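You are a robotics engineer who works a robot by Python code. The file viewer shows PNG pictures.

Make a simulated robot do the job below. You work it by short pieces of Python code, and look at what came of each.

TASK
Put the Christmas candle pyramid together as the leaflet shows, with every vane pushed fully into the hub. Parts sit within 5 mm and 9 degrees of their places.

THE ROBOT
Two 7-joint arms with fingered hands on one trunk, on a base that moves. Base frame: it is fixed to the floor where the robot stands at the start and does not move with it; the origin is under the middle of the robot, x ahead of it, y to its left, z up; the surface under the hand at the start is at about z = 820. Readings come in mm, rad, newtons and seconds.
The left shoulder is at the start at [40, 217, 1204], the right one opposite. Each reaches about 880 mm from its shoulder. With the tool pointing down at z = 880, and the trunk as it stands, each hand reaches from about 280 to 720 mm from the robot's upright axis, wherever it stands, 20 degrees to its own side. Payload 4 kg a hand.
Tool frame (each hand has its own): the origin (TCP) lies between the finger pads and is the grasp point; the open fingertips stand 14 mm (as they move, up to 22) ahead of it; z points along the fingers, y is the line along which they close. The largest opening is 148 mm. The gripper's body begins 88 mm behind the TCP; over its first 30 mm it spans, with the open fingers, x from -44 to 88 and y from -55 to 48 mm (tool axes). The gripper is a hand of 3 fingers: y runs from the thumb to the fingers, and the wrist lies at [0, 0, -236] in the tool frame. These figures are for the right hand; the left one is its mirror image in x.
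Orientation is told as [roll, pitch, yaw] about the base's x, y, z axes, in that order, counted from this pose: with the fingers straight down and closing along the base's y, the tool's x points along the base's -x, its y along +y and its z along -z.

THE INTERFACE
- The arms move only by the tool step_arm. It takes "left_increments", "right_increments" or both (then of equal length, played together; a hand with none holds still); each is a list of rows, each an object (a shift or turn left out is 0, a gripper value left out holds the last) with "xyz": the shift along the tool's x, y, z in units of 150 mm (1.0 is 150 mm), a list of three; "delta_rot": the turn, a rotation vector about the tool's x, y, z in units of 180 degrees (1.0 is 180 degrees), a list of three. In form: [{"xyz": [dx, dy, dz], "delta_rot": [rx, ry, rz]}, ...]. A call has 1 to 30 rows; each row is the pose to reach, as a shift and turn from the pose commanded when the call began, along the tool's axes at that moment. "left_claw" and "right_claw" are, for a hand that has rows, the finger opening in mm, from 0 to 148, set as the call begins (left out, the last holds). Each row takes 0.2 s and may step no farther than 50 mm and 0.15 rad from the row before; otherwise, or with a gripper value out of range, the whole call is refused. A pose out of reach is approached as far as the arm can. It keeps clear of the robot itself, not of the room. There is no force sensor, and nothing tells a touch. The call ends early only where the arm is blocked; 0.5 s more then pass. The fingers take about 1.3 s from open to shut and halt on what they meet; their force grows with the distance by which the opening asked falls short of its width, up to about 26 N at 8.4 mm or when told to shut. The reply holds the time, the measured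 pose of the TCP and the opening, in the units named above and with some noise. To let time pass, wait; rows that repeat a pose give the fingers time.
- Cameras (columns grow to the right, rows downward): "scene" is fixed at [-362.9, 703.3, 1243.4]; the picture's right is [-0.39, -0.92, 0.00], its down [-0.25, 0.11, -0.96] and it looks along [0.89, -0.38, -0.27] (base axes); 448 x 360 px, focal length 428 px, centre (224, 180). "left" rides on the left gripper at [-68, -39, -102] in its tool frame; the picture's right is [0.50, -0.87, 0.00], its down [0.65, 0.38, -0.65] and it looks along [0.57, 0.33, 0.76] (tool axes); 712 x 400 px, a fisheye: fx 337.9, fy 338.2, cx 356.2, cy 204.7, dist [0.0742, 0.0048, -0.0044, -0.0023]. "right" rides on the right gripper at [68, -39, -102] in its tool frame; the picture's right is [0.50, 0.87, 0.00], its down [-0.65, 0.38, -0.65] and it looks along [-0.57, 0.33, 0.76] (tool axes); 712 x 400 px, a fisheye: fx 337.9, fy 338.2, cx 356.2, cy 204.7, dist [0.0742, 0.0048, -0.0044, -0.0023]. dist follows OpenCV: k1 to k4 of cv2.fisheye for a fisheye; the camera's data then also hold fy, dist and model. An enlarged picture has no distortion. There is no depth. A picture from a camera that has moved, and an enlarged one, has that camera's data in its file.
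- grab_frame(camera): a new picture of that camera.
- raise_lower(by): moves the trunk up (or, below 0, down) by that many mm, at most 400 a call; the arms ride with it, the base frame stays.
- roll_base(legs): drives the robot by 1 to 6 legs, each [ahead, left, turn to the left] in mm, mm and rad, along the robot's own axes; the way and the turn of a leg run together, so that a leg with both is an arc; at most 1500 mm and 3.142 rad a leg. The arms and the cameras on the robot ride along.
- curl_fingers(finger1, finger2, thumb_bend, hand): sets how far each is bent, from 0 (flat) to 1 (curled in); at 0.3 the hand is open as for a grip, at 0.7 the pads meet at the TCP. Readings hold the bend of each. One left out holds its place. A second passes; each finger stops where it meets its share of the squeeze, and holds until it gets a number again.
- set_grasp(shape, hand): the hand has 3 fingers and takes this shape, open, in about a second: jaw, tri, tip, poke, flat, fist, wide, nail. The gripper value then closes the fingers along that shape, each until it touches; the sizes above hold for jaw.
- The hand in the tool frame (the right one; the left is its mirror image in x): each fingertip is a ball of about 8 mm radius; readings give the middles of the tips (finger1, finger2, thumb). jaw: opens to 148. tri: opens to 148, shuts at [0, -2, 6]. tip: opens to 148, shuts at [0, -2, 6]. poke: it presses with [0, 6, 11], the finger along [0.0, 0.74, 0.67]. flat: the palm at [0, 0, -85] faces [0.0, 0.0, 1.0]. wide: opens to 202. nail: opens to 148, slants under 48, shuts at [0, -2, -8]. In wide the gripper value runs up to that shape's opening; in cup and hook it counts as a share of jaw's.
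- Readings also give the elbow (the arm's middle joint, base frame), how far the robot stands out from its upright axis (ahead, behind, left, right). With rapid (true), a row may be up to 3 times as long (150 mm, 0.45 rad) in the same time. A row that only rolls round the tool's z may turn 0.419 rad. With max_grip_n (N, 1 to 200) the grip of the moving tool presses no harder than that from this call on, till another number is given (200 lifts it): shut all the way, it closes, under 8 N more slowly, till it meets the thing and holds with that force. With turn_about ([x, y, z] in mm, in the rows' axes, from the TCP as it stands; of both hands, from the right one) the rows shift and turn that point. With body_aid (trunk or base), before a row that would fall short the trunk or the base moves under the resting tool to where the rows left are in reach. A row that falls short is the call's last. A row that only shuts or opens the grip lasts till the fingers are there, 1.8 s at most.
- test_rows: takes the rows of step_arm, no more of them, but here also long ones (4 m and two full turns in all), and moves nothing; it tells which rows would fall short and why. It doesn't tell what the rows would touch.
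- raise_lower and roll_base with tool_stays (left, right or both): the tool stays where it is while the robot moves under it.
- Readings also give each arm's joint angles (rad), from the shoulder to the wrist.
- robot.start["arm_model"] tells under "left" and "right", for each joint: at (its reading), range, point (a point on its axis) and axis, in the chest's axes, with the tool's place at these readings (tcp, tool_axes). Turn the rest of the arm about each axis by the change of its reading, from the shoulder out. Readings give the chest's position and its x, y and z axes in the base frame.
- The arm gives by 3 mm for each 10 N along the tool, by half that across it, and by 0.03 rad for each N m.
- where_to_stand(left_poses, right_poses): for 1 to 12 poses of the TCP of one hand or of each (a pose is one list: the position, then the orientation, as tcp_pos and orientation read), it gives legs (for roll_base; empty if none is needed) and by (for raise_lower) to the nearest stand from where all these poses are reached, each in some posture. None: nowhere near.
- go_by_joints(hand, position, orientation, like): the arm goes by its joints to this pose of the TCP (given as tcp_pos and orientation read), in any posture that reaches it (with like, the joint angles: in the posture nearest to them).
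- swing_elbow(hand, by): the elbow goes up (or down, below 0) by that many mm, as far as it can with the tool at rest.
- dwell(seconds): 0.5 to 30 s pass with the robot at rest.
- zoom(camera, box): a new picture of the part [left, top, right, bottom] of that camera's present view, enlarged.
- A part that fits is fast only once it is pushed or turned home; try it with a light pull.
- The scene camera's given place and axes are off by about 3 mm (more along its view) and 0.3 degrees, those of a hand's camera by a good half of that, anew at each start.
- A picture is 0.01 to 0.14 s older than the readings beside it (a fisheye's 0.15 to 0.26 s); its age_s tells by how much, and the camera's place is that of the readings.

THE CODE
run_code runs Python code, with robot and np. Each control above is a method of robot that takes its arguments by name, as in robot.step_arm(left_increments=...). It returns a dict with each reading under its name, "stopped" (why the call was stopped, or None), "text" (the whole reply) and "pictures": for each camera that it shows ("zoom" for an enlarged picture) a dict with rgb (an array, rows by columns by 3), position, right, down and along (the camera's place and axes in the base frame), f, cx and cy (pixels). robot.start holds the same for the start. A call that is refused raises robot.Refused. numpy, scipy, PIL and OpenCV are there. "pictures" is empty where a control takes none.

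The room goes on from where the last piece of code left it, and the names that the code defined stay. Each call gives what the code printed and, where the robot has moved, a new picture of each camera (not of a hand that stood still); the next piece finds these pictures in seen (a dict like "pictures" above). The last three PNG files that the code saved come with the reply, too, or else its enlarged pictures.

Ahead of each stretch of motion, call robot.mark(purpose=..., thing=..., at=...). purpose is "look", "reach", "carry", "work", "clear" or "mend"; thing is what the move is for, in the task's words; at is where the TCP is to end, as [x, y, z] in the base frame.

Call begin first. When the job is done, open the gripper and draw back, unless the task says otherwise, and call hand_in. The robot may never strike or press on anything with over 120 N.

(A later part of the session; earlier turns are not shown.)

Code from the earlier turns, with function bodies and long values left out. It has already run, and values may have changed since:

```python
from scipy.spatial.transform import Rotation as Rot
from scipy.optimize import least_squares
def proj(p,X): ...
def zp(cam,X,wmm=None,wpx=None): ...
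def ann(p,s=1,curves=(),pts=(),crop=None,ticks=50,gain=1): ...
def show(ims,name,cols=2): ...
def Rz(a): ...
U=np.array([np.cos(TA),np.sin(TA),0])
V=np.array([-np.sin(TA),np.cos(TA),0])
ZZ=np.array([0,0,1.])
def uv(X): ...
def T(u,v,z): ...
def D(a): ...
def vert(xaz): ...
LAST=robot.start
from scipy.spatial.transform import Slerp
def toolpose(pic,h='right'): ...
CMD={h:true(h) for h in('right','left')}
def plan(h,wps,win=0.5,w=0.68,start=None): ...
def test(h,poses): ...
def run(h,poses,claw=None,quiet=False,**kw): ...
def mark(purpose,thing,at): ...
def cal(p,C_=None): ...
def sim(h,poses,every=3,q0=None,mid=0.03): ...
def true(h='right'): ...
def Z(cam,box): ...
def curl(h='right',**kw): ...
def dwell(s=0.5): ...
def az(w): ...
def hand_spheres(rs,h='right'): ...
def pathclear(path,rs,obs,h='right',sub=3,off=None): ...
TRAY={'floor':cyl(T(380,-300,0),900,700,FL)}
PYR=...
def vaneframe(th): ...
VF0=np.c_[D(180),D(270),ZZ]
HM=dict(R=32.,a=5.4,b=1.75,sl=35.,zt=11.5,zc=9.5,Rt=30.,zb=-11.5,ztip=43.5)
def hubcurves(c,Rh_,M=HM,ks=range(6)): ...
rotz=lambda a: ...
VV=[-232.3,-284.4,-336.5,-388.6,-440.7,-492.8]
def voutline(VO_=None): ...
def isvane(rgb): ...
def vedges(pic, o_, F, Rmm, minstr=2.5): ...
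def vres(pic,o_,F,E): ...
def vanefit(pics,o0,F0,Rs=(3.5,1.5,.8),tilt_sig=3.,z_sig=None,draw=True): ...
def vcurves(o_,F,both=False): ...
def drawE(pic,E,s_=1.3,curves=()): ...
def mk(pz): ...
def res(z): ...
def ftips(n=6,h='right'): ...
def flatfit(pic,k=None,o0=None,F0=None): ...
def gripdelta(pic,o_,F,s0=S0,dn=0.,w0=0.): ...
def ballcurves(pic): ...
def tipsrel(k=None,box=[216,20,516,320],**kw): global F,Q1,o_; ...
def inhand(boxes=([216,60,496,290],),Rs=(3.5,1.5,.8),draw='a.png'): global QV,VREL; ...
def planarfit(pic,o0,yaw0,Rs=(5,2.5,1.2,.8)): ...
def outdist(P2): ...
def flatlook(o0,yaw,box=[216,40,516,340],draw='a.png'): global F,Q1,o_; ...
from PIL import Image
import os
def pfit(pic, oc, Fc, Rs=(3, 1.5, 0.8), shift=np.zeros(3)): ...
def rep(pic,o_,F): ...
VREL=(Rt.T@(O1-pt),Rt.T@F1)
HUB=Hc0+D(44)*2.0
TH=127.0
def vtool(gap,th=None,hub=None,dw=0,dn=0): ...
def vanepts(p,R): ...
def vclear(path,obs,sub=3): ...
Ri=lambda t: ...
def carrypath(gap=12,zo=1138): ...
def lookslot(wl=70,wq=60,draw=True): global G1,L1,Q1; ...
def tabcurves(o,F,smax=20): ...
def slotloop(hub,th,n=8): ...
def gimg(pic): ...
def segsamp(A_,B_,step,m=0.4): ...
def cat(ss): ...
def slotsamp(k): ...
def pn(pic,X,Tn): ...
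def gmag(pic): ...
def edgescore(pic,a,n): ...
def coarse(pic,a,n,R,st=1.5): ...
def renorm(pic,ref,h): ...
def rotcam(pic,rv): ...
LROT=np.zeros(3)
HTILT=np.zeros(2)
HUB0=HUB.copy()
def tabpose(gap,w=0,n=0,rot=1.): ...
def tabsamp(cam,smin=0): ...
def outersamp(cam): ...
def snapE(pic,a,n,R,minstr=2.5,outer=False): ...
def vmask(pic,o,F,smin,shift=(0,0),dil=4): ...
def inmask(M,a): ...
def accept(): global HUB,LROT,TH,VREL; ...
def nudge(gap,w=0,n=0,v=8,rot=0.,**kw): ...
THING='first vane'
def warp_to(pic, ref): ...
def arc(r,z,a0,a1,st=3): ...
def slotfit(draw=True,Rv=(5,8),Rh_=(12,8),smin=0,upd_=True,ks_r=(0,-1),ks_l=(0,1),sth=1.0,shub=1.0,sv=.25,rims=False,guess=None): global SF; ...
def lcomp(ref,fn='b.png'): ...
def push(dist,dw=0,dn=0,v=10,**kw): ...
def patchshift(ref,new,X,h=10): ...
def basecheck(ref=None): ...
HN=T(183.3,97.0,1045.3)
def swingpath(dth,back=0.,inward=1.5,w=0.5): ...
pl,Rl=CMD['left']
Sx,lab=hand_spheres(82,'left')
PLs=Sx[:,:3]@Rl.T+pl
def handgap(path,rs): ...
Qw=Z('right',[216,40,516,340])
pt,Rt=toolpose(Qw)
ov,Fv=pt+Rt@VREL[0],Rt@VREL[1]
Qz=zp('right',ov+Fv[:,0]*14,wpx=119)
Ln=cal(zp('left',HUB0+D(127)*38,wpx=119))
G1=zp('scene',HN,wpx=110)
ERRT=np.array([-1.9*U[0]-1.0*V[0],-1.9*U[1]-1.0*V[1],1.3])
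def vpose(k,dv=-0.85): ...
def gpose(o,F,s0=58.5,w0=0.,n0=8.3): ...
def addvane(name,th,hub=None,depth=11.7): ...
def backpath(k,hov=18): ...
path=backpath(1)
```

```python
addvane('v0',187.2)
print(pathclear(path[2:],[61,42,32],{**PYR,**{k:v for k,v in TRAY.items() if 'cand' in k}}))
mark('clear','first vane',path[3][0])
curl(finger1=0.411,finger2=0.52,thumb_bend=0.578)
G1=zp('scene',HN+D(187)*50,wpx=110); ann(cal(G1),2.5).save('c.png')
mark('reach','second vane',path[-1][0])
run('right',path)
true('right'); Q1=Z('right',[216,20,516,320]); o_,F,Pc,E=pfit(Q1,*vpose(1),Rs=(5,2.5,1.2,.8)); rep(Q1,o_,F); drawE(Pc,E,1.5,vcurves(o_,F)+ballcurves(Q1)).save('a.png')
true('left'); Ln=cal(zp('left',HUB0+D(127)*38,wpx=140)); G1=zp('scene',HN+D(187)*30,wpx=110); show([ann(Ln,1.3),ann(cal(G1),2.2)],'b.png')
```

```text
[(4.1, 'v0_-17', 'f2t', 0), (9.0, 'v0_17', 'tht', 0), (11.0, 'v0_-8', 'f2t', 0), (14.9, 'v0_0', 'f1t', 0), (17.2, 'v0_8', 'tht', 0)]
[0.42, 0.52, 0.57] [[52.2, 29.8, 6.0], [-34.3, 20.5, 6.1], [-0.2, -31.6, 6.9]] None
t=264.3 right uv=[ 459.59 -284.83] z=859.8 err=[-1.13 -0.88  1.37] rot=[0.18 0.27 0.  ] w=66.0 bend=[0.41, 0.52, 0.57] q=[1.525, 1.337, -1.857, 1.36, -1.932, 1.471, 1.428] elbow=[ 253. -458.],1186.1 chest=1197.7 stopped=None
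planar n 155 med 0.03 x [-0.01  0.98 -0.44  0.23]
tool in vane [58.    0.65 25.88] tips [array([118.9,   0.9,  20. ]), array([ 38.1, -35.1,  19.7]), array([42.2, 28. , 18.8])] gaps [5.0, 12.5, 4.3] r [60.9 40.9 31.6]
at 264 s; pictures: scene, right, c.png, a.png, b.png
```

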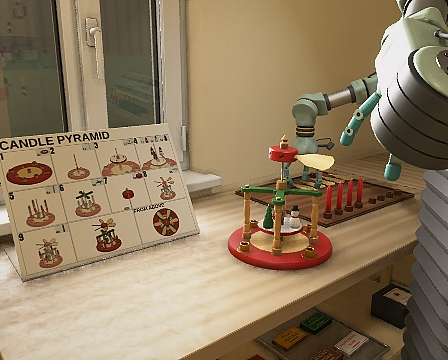

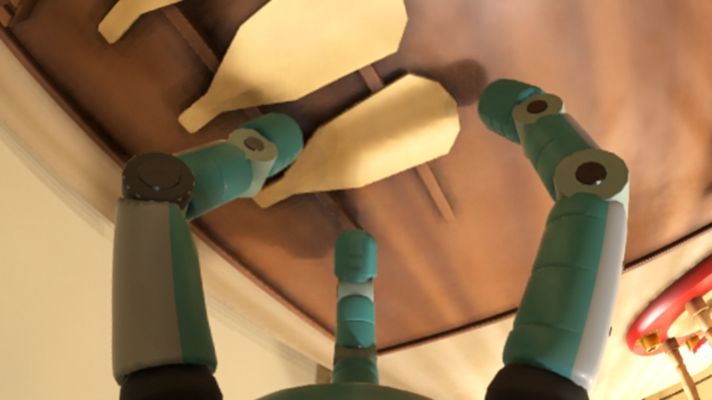

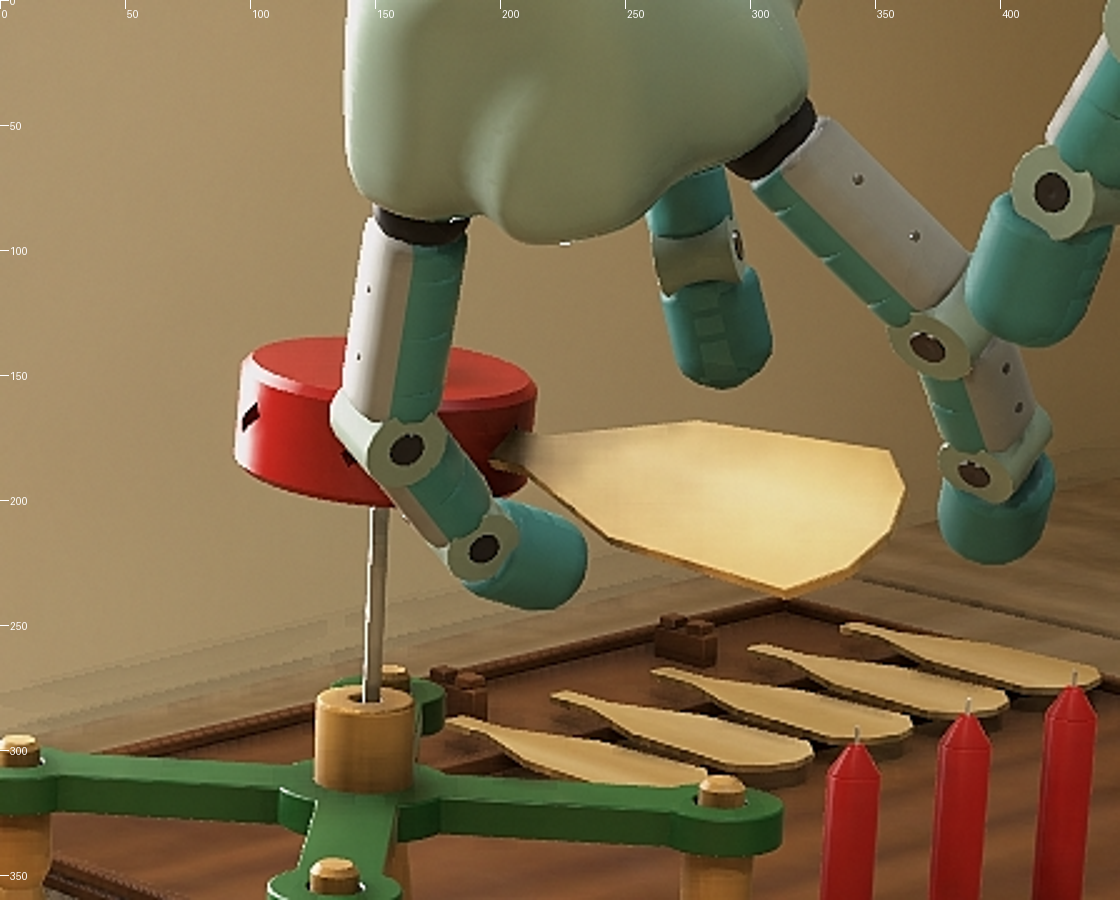

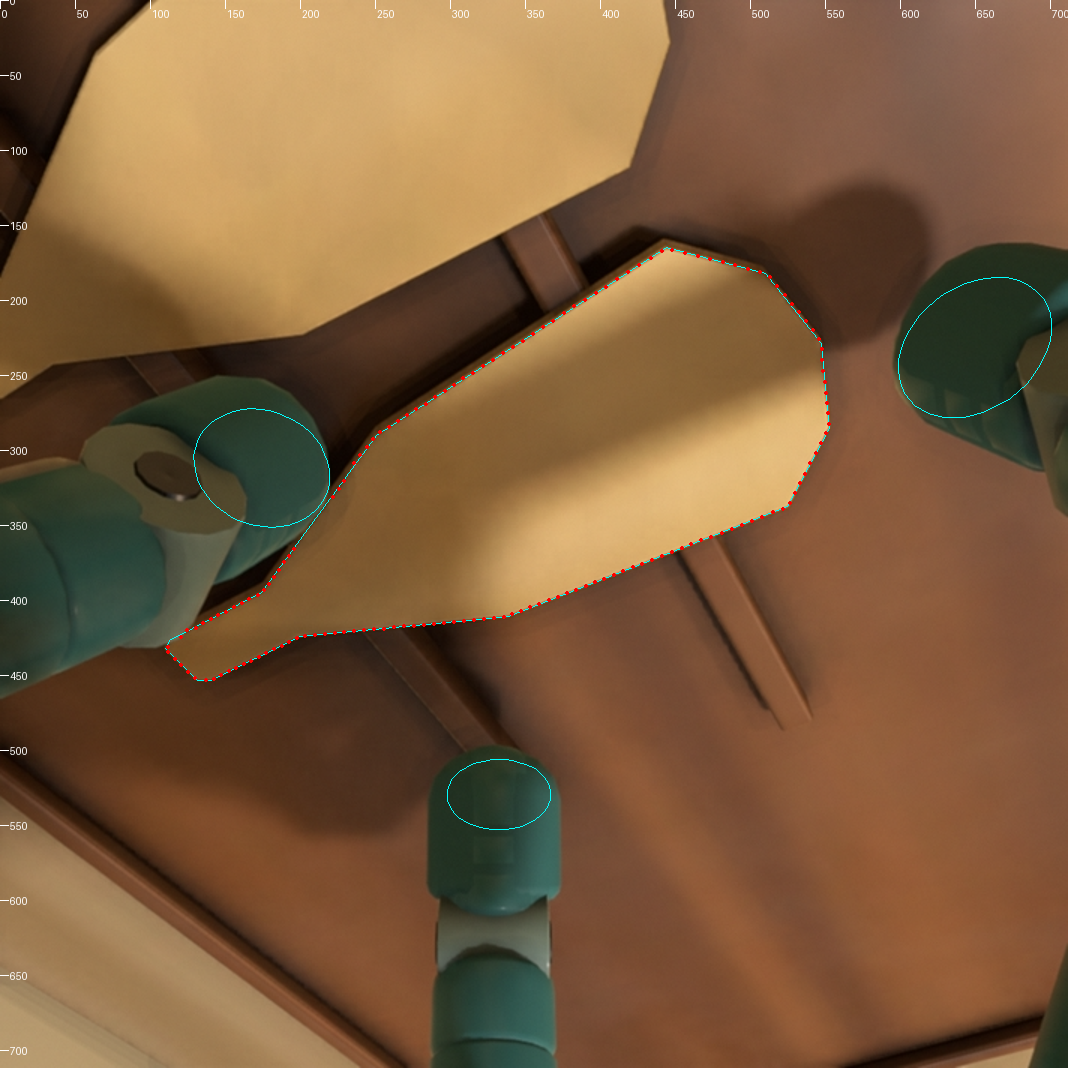

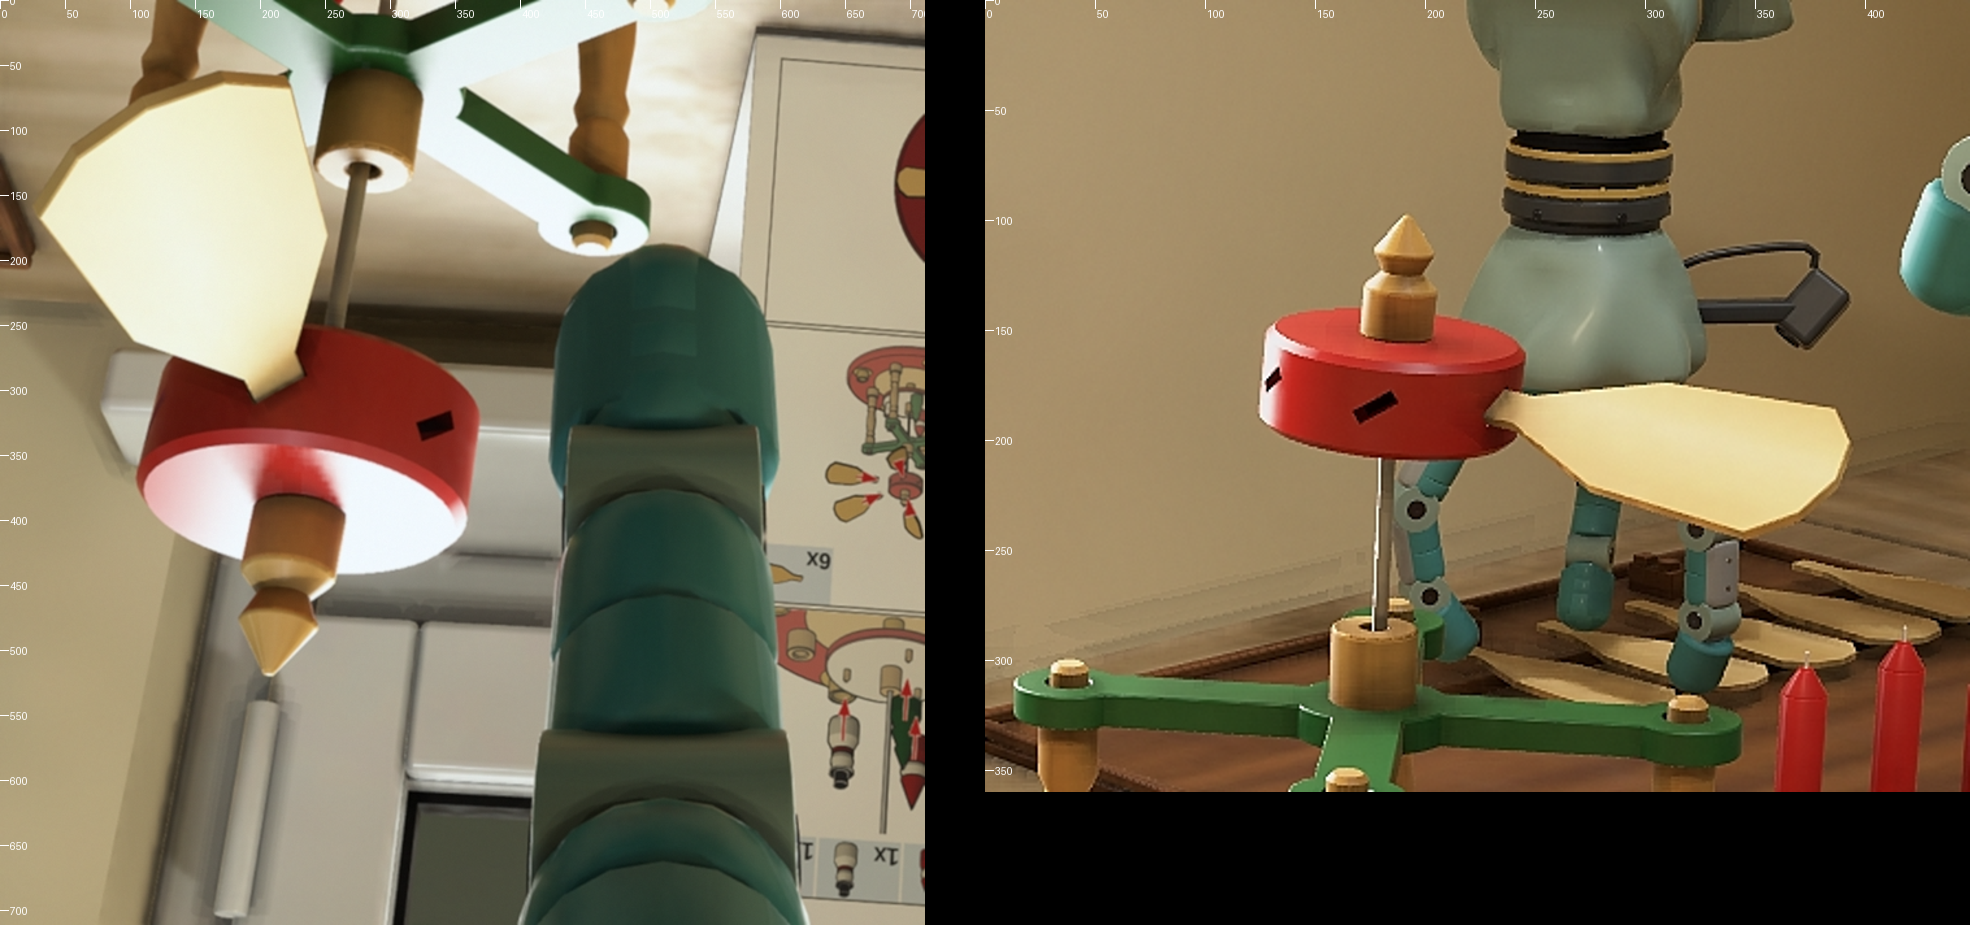

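```python
def godown(o,F,pic,s0=58.7,w0=-0.5,n0=8.4,v=22):
    pt,Rt=toolpose(pic); pg,Rg=gpose(o,F,s0,w0,n0); p,R=CMD['right']; dR=Rg@Rt.T; pn_=p+pg-pt; Rn_=dR@R
    mark('reach',THING,pn_); wp=pn_.copy(); wp[2]=(p[2]*2+pn_[2])/3
    run('right',plan('right',[(wp,Rn_,v),(pn_,Rn_,v)],win=0.3))
def flook(oc,Fc,draw='a.png',Rs=(3,1.5,.8)):
    global Q1,o_,F
    true('right'); Q1=Z('right',[216,40,516,340]); o_,F,Pc,E=pfit(Q1,oc,Fc,Rs=Rs); rep(Q1,o_,F)
    if draw: drawE(Pc,E,1.5,vcurves(o_,F)+ballcurves(Q1)).save(draw)
THING='second vane'
curl(finger2=0.578)
godown(o_,F,Q1); flook(o_,F)
```

```text
[0.41, 0.57, 0.57] [[53.0, 30.0, 6.2], [-27.7, 16.0, 6.4], [-0.2, -31.6, 6.9]] None
t=267.3 right uv=[ 458.69 -282.85] z=842.2 err=[-1.51 -0.12  1.31] rot=[ 0.19  0.13 -0.27] w=66.0 bend=[0.41, 0.57, 0.57] q=[1.478, 1.321, -1.855, 1.349, -1.918, 1.414, 1.459] elbow=[ 254. -453.],1180.9 chest=1197.7 stopped=None
planar n 163 med 0.029 x [-0.69  1.1   0.22  0.39]
tool in vane [59.07 -0.87  8.8 ] tips [array([119.9,  -0.7,   2.4]), array([ 42.9, -28.5,   2.5]), array([43.2, 26.5,  1.9])] gaps [6.0, 4.5, 2.5] r [60.9 32.  31.6]
at 267 s; pictures: scene, right, a.png
```

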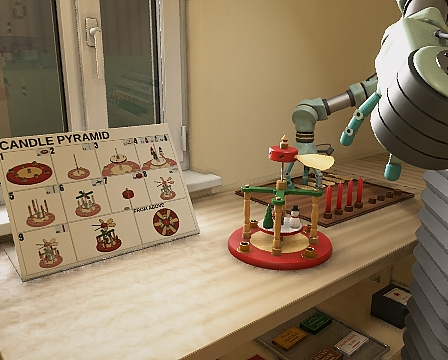

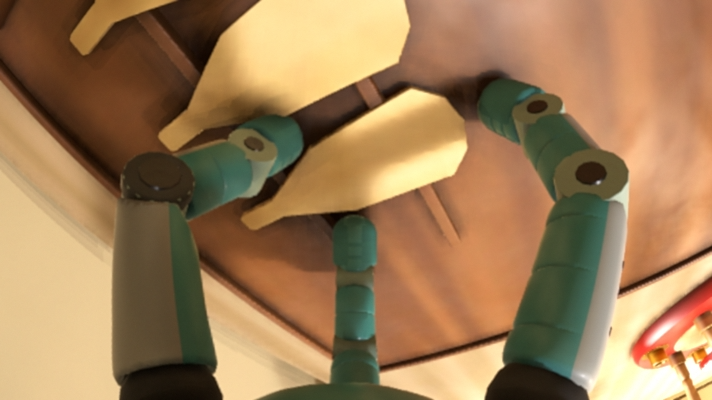

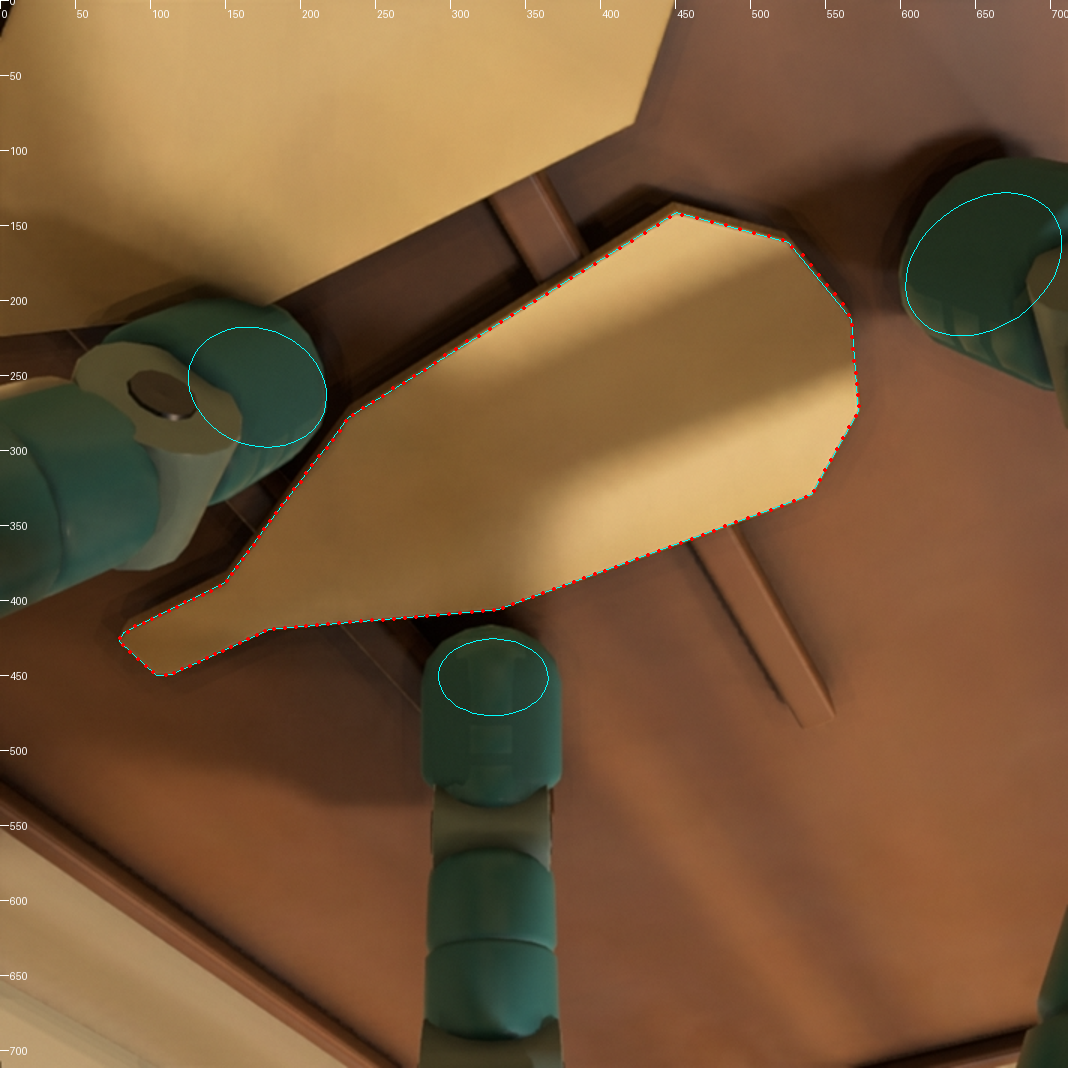

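```python
def pinch(b1=.448,b2=.599):
    global VREL
    mark('reach',THING,CMD['right'][0]); curl(finger1=b1,finger2=b2,thumb_bend=b2); flook(o_,F,Rs=(5,2.5,1.2,.8))
    pt,Rt=toolpose(Q1); VREL=(Rt.T@(o_-pt),Rt.T@F)
pinch()
```

```text
[0.43, 0.59, 0.59] [[50.3, 28.5, 6.1], [-24.1, 14.2, 6.3], [0.3, -28.0, 6.1]] None
planar n 151 med 0.032 x [-1.02  0.4   0.15  0.66]
tool in vane [58.27 -0.33  8.63] tips [array([116.1,  -0.5,   2.4]), array([ 44.2, -24.5,   2.4]), array([44.8, 24.2,  2.6])] gaps [2.1, 0.4, -0.2] r [57.8 28.  28. ]
at 268 s; pictures: scene, right, a.png
```

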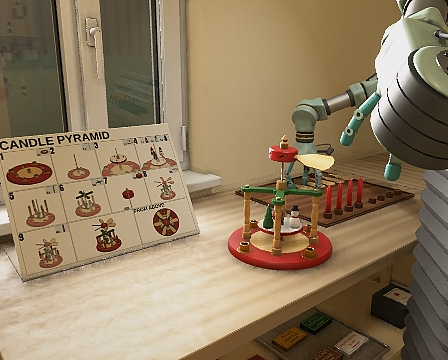

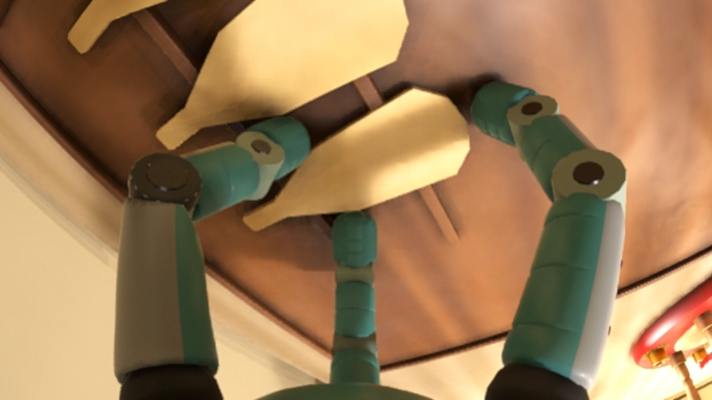

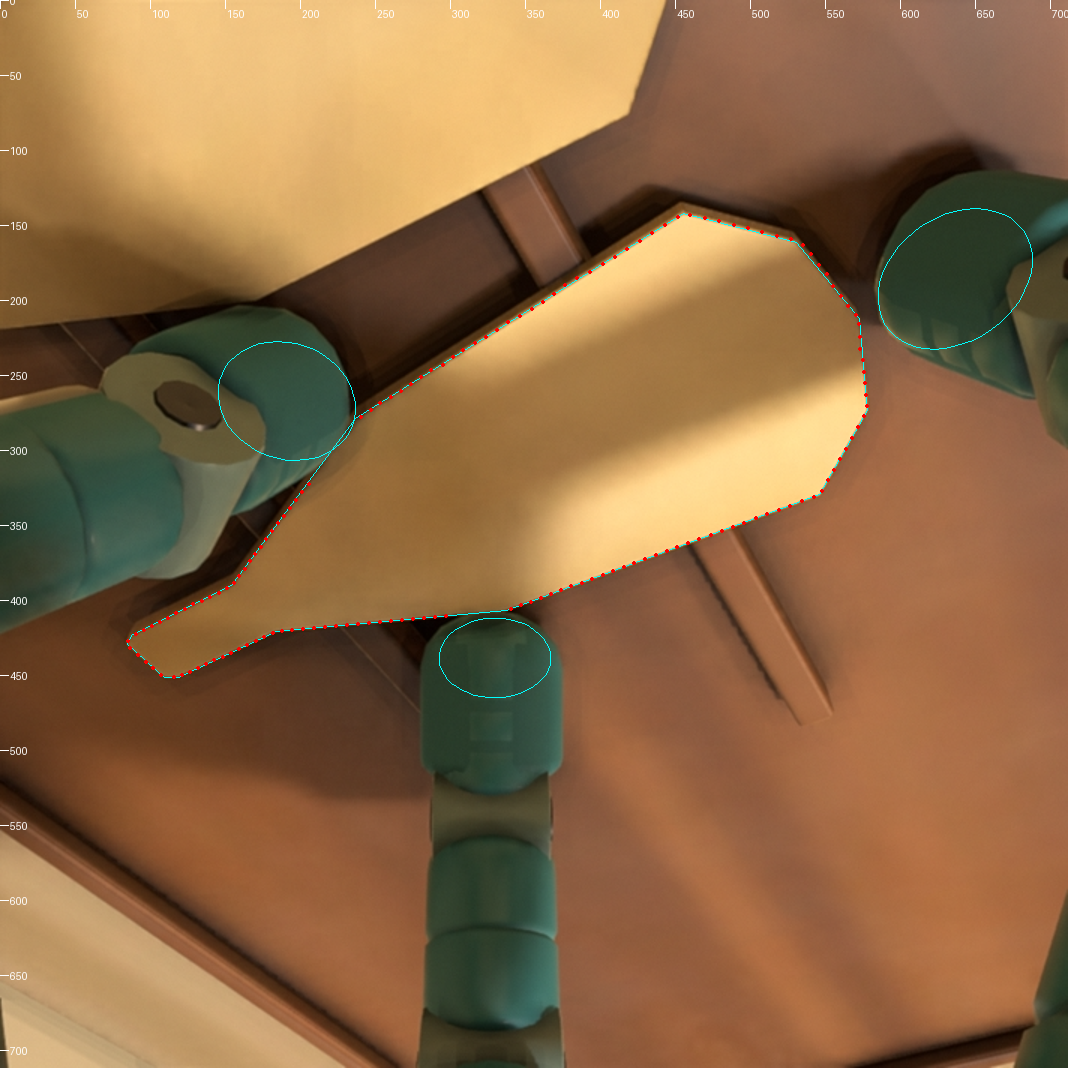

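```python
r=dwell(0.7); print(LAST['right_bend'],LAST['time']); flook(o_,F); pt,Rt=toolpose(Q1); VREL=(Rt.T@(o_-pt),Rt.T@F)
```

```text
268.8 [0.44, 0.59, 0.59] [[49.2, 28.2, 6.1], [-24.1, 14.2, 6.3], [0.3, -28.0, 6.1]]
[0.44, 0.59, 0.59] 268.8
planar n 149 med 0.028 x [-0.18  0.26 -0.05  0.71]
tool in vane [58.16 -0.05  8.69] tips [array([114.8,  -0.5,   2.4]), array([ 44.1, -24.2,   2.4]), array([44.7, 24.5,  2.6])] gaps [0.9, 0.1, 0.1] r [56.7 28.  28. ]
at 269 s; pictures: scene, a.png
```

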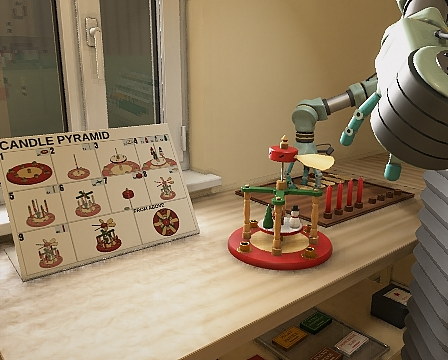

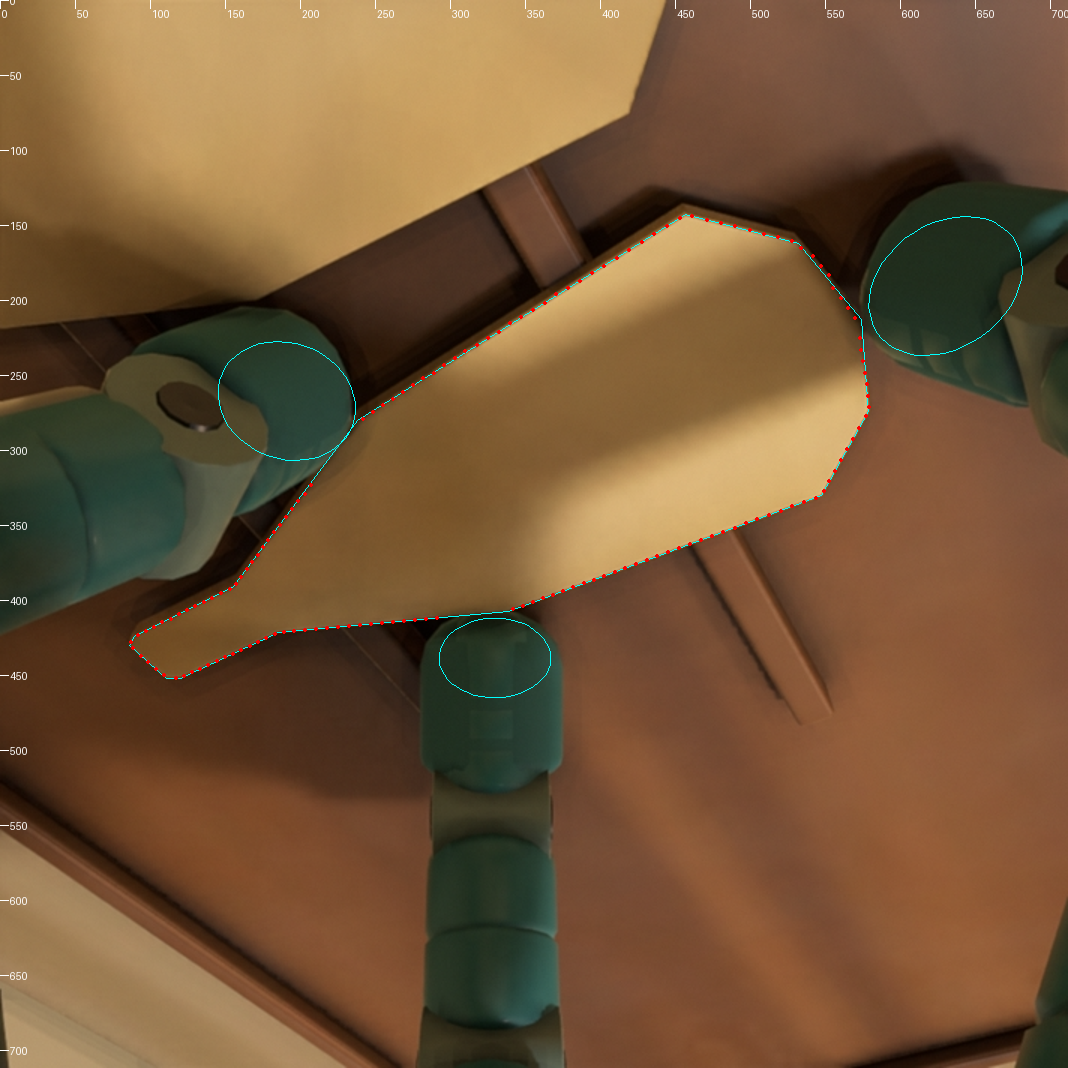

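```python
def liftcheck(up=7):
    global VREL
    p,R=CMD['right']; mark('carry',THING,p+ZZ*up); run('right',plan('right',[(p+ZZ*up,R,14)],win=0.3))
    o1,F1b=inhand(boxes=([216,40,516,340],)); rep(QV[0],o1,F1b); print('vane z',o1[2].round(1),(o1+F1b[:,0]*106)[2].round(1))
curl(finger1=.459,finger2=.607,thumb_bend=.607); flook(o_,F,draw='b.png'); pt,Rt=toolpose(Q1); VREL=(Rt.T@(o_-pt),Rt.T@F)
liftcheck()
```

```text
[0.45, 0.6, 0.6] [[47.7, 27.4, 6.4], [-23.3, 14.1, 5.2], [-0.1, -27.1, 5.6]] None
planar n 140 med 0.038 x [-0.31  0.47  0.14  1.82]
tool in vane [58.    0.53  8.64] tips [array([113. ,  -1. ,   2.1]), array([ 44.1, -22.9,   3.5]), array([45.1, 24.4,  3.1])] gaps [-1.0, -1.1, -0.1] r [55.  27.2 27.1]
t=271.2 right uv=[ 458.8  -283.85] z=848.4 err=[-1.17 -1.07  0.45] rot=[ 0.06  0.11 -0.36] w=56.8 bend=[0.45, 0.6, 0.6] q=[1.492, 1.326, -1.854, 1.358, -1.927, 1.433, 1.454] elbow=[ 254. -456.],1182.4 chest=1197.7 stopped=None
vanefit n 140 med|r| 0.026 out 9 d [-0.32 -0.54 -0.06] rot [ 0.32  0.46 -1.04]
tool in vane [58.23  1.18  8.73] vane rot vs nominal [0.34 0.28 0.72] tips [array([113.2,  -0.9,   3. ]), array([ 44.8, -22.5,   3.6]), array([45.1, 24.2,  2.9])]
tool in vane [58.23  1.18  8.73] tips [array([113.2,  -0.9,   3. ]), array([ 44.8, -22.5,   3.6]), array([45.1, 24.2,  2.9])] gaps [-0.8, -1.7, -0.3] r [54.9 27.2 26.5]
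vane z 839.7 838.8
at 271 s; pictures: scene, right, b.png, a.png
```

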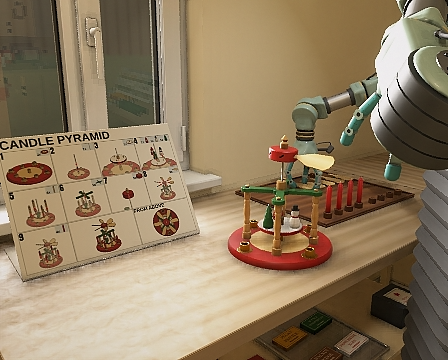

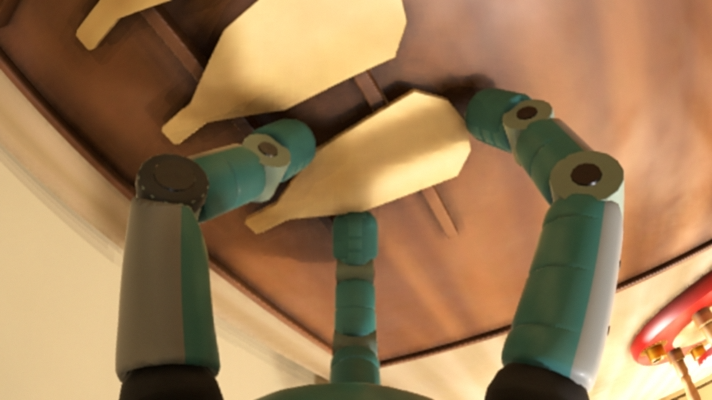

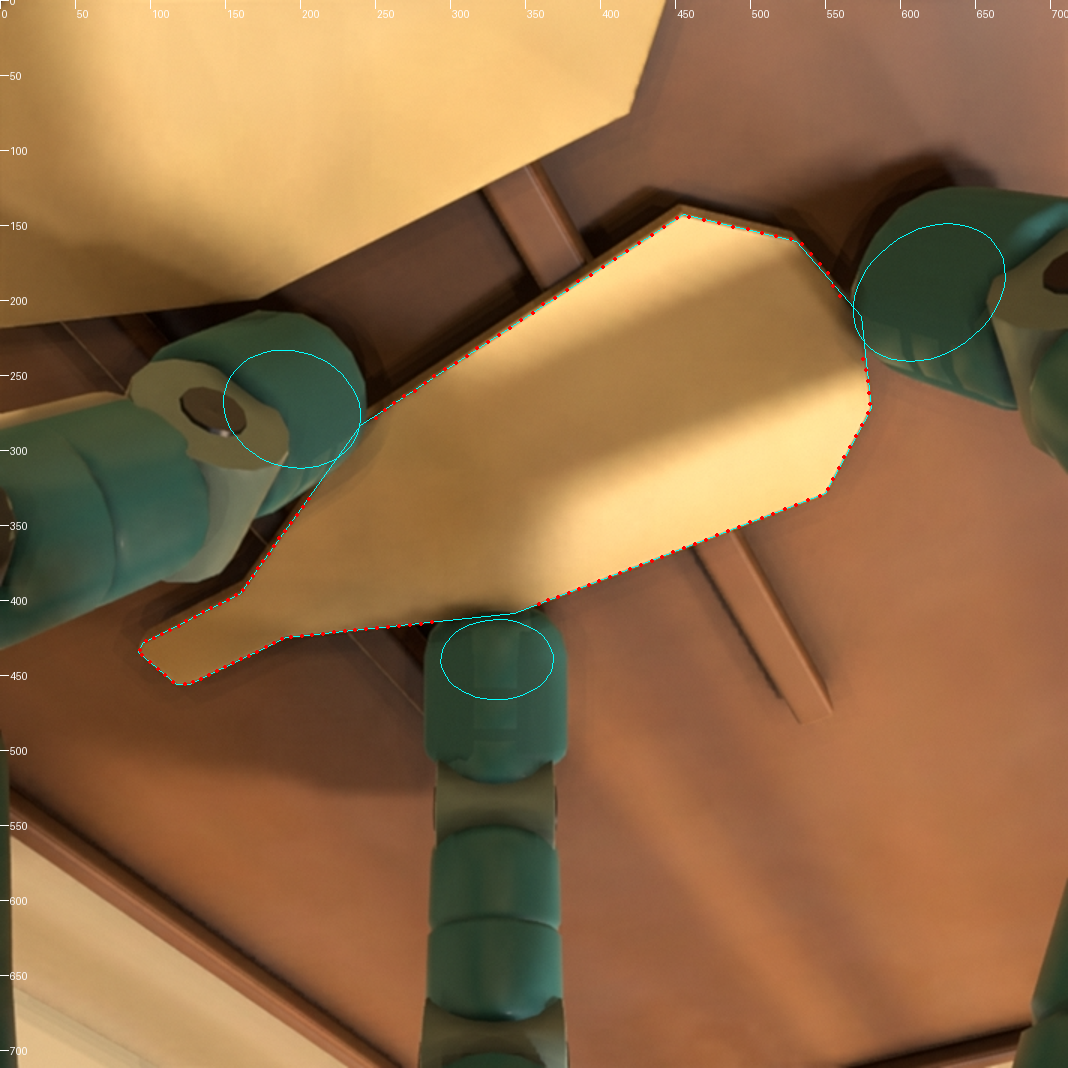

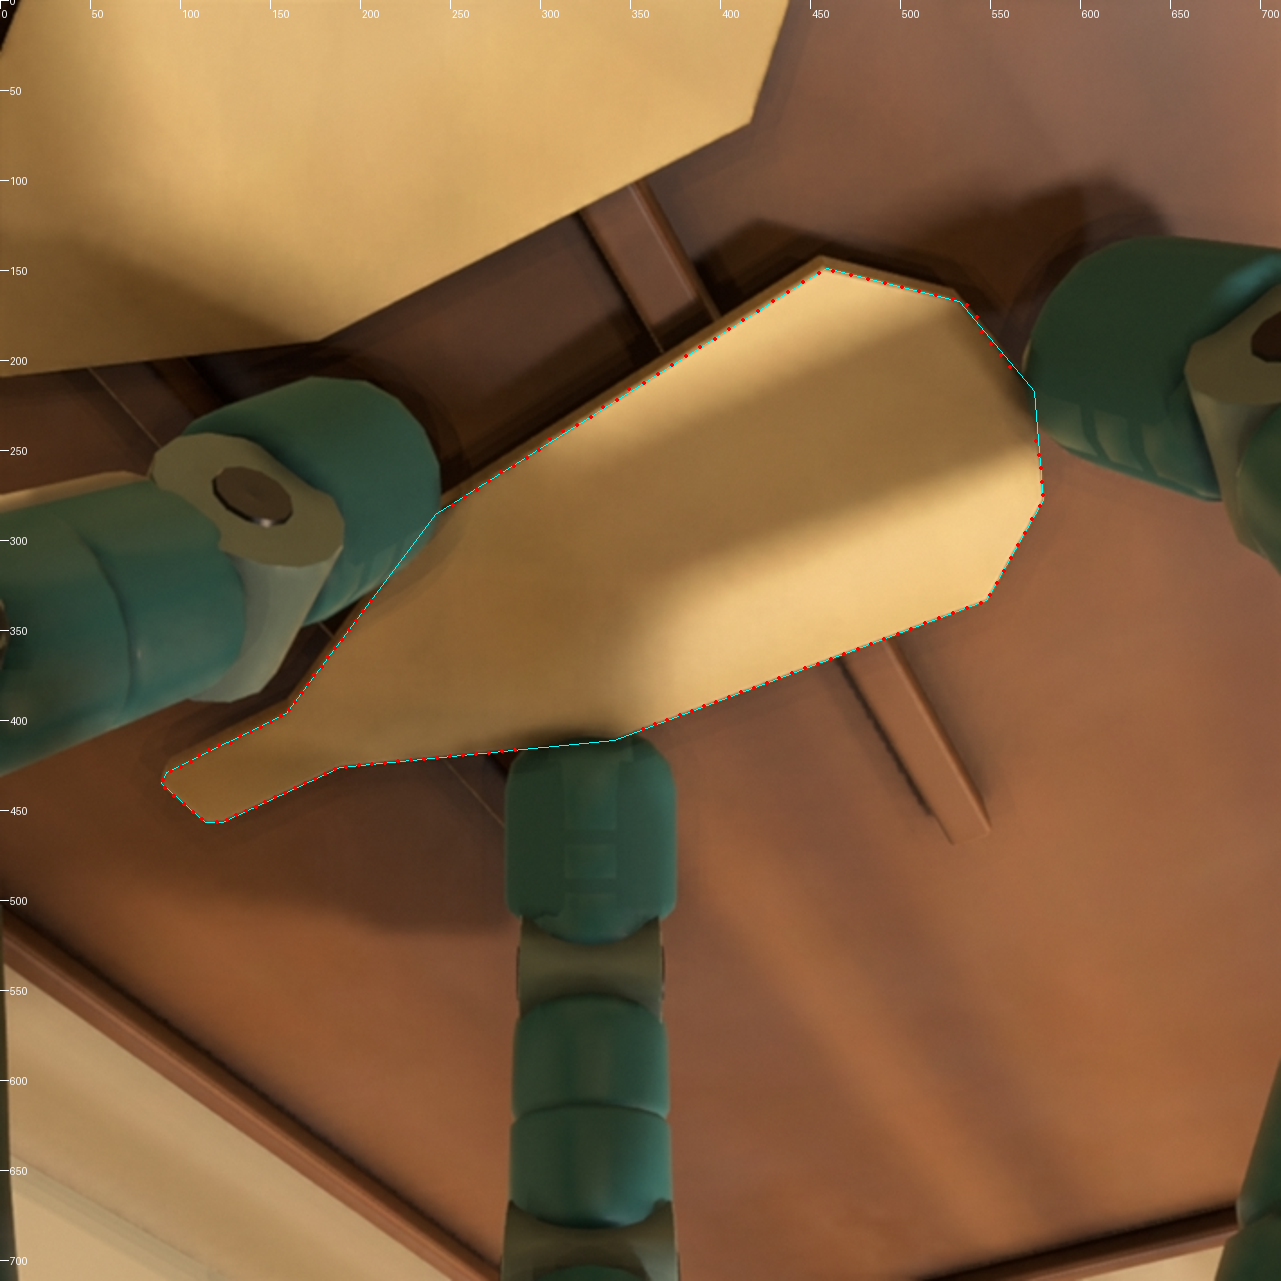

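```python
def tiltvec(t,a): return np.radians(t)*np.cross(ZZ,D(a))[:2]     # top leans toward azimuth a
def tiltinfo(ht): n=Rot.from_rotvec([*ht,0]).apply(ZZ); return round(float(np.degrees(np.linalg.norm(ht))),2),round(float(az(n)),0)
def hubfit(c0,th0,ht0,draw='a.png',kl=(0,),kg=(0,-1),RL=14,RG=8):
    global HUB,TH,HTILT
    true('left'); Lz=rotcam(cal(zp('left',c0+D(127)*10,wpx=125)),LROT); Gz=cal(zp('scene',c0+ZZ*8,wpx=75)); Gz['position']=Gz['position']+D(44)*.55-ZZ*1.3
    def knobsil(pic,Rh_=None):
        a=az(np.array(pic['position'])-c0)-th0; return cat([segsamp(rotz(a+s)@[9,0,12.5],rotz(a+s)@[9,0,24],1) for s in (90,-90)]+[segsamp(rotz(a+s)@[32,0,-9],rotz(a+s)@[32,0,8],1.5) for s in ((-87,) if pic is Lz else (-88,))])
    items=[(Lz,*cat([arc(HM['Rt'],HM['zt'],-100,190,4),arc(32,HM['zc'],-10,110,4),knobsil(Lz)])),(Lz,*cat([slotsamp(k) for k in kl])),
           (Gz,*cat([arc(HM['Rt'],HM['zt'],-170,170,4),arc(32,HM['zc'],-60,60,4),arc(30.5,HM['zb'],-60,40,4),knobsil(Gz)])),(Gz,*cat([slotsamp(k) for k in kg]))]
    def st(x): return c0+x[:3],Rot.from_rotvec([*(ht0+np.radians(x[4:6])),0]).as_matrix()@np.c_[D(th0+x[3]),D(th0+x[3]+90),ZZ]
    x=np.zeros(6)
    for stage,Rp in enumerate((5,4,3,2.5)):
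        c,Rh=st(x); Es=[]
        for j,(pic,P3,T3) in enumerate(items):
            a,n=pn(pic,c+P3@Rh.T,T3@Rh.T); k_=1 if pic is Lz else .6
            if stage<2: a=a+coarse(pic,a,n,(RL if pic is Lz else RG)*(1 if stage==0 or j%2 else .3),1.5*k_)
            e,ok=snapE(pic,a,n,Rp*k_ if j%2==0 else 2,minstr=1.5); Es.append((e[ok],n[ok],ok))
        def res(x,parts=False):
            c,Rh=st(x); r=[((proj(pic,c+P3[ok]@Rh.T)-e)*n).sum(1)/.6 for (pic,P3,T3),(e,n,ok) in zip(items,Es)]
            if parts: return r
            r=np.concatenate(r); r=np.sign(r)*np.sqrt(np.log1p(r*r)) if stage else np.sign(r)*np.sqrt(2*(np.sqrt(1+r*r)-1))
            return np.r_[r,x[:3]/[6,6,1],x[3]/8,x[4:]/3]
        x=least_squares(res,x).x
    c,Rh=st(x); HUB=c; TH=th0+x[3]; HTILT=ht0+np.radians(x[4:6])
    print([(len(r),float(np.median(np.abs(r)).round(2))) for r in res(x,True)],'hub',uv(c).round(1),c[2].round(1),'th',round(TH,1),'tilt',tiltinfo(HTILT))
    cv=hubcurves(c,Rh,ks=(0,1,-1)); show([ann(Lz,1.25,cv),ann(Gz,3.3,cv,crop=(90,45,360,315))],'tmp.png'); Image.open('tmp.png').save(draw); os.remove('tmp.png')
hubfit(T(182,96,1045),127,tiltvec(4.5,190))
```

```text
[(92, 0.53), (28, 0.56), (99, 0.86), (47, 0.58)] hub [181.4  96.2] 1044.1 th 129.2 tilt (4.84, 207.0)
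at 271 s; pictures: a.png
```

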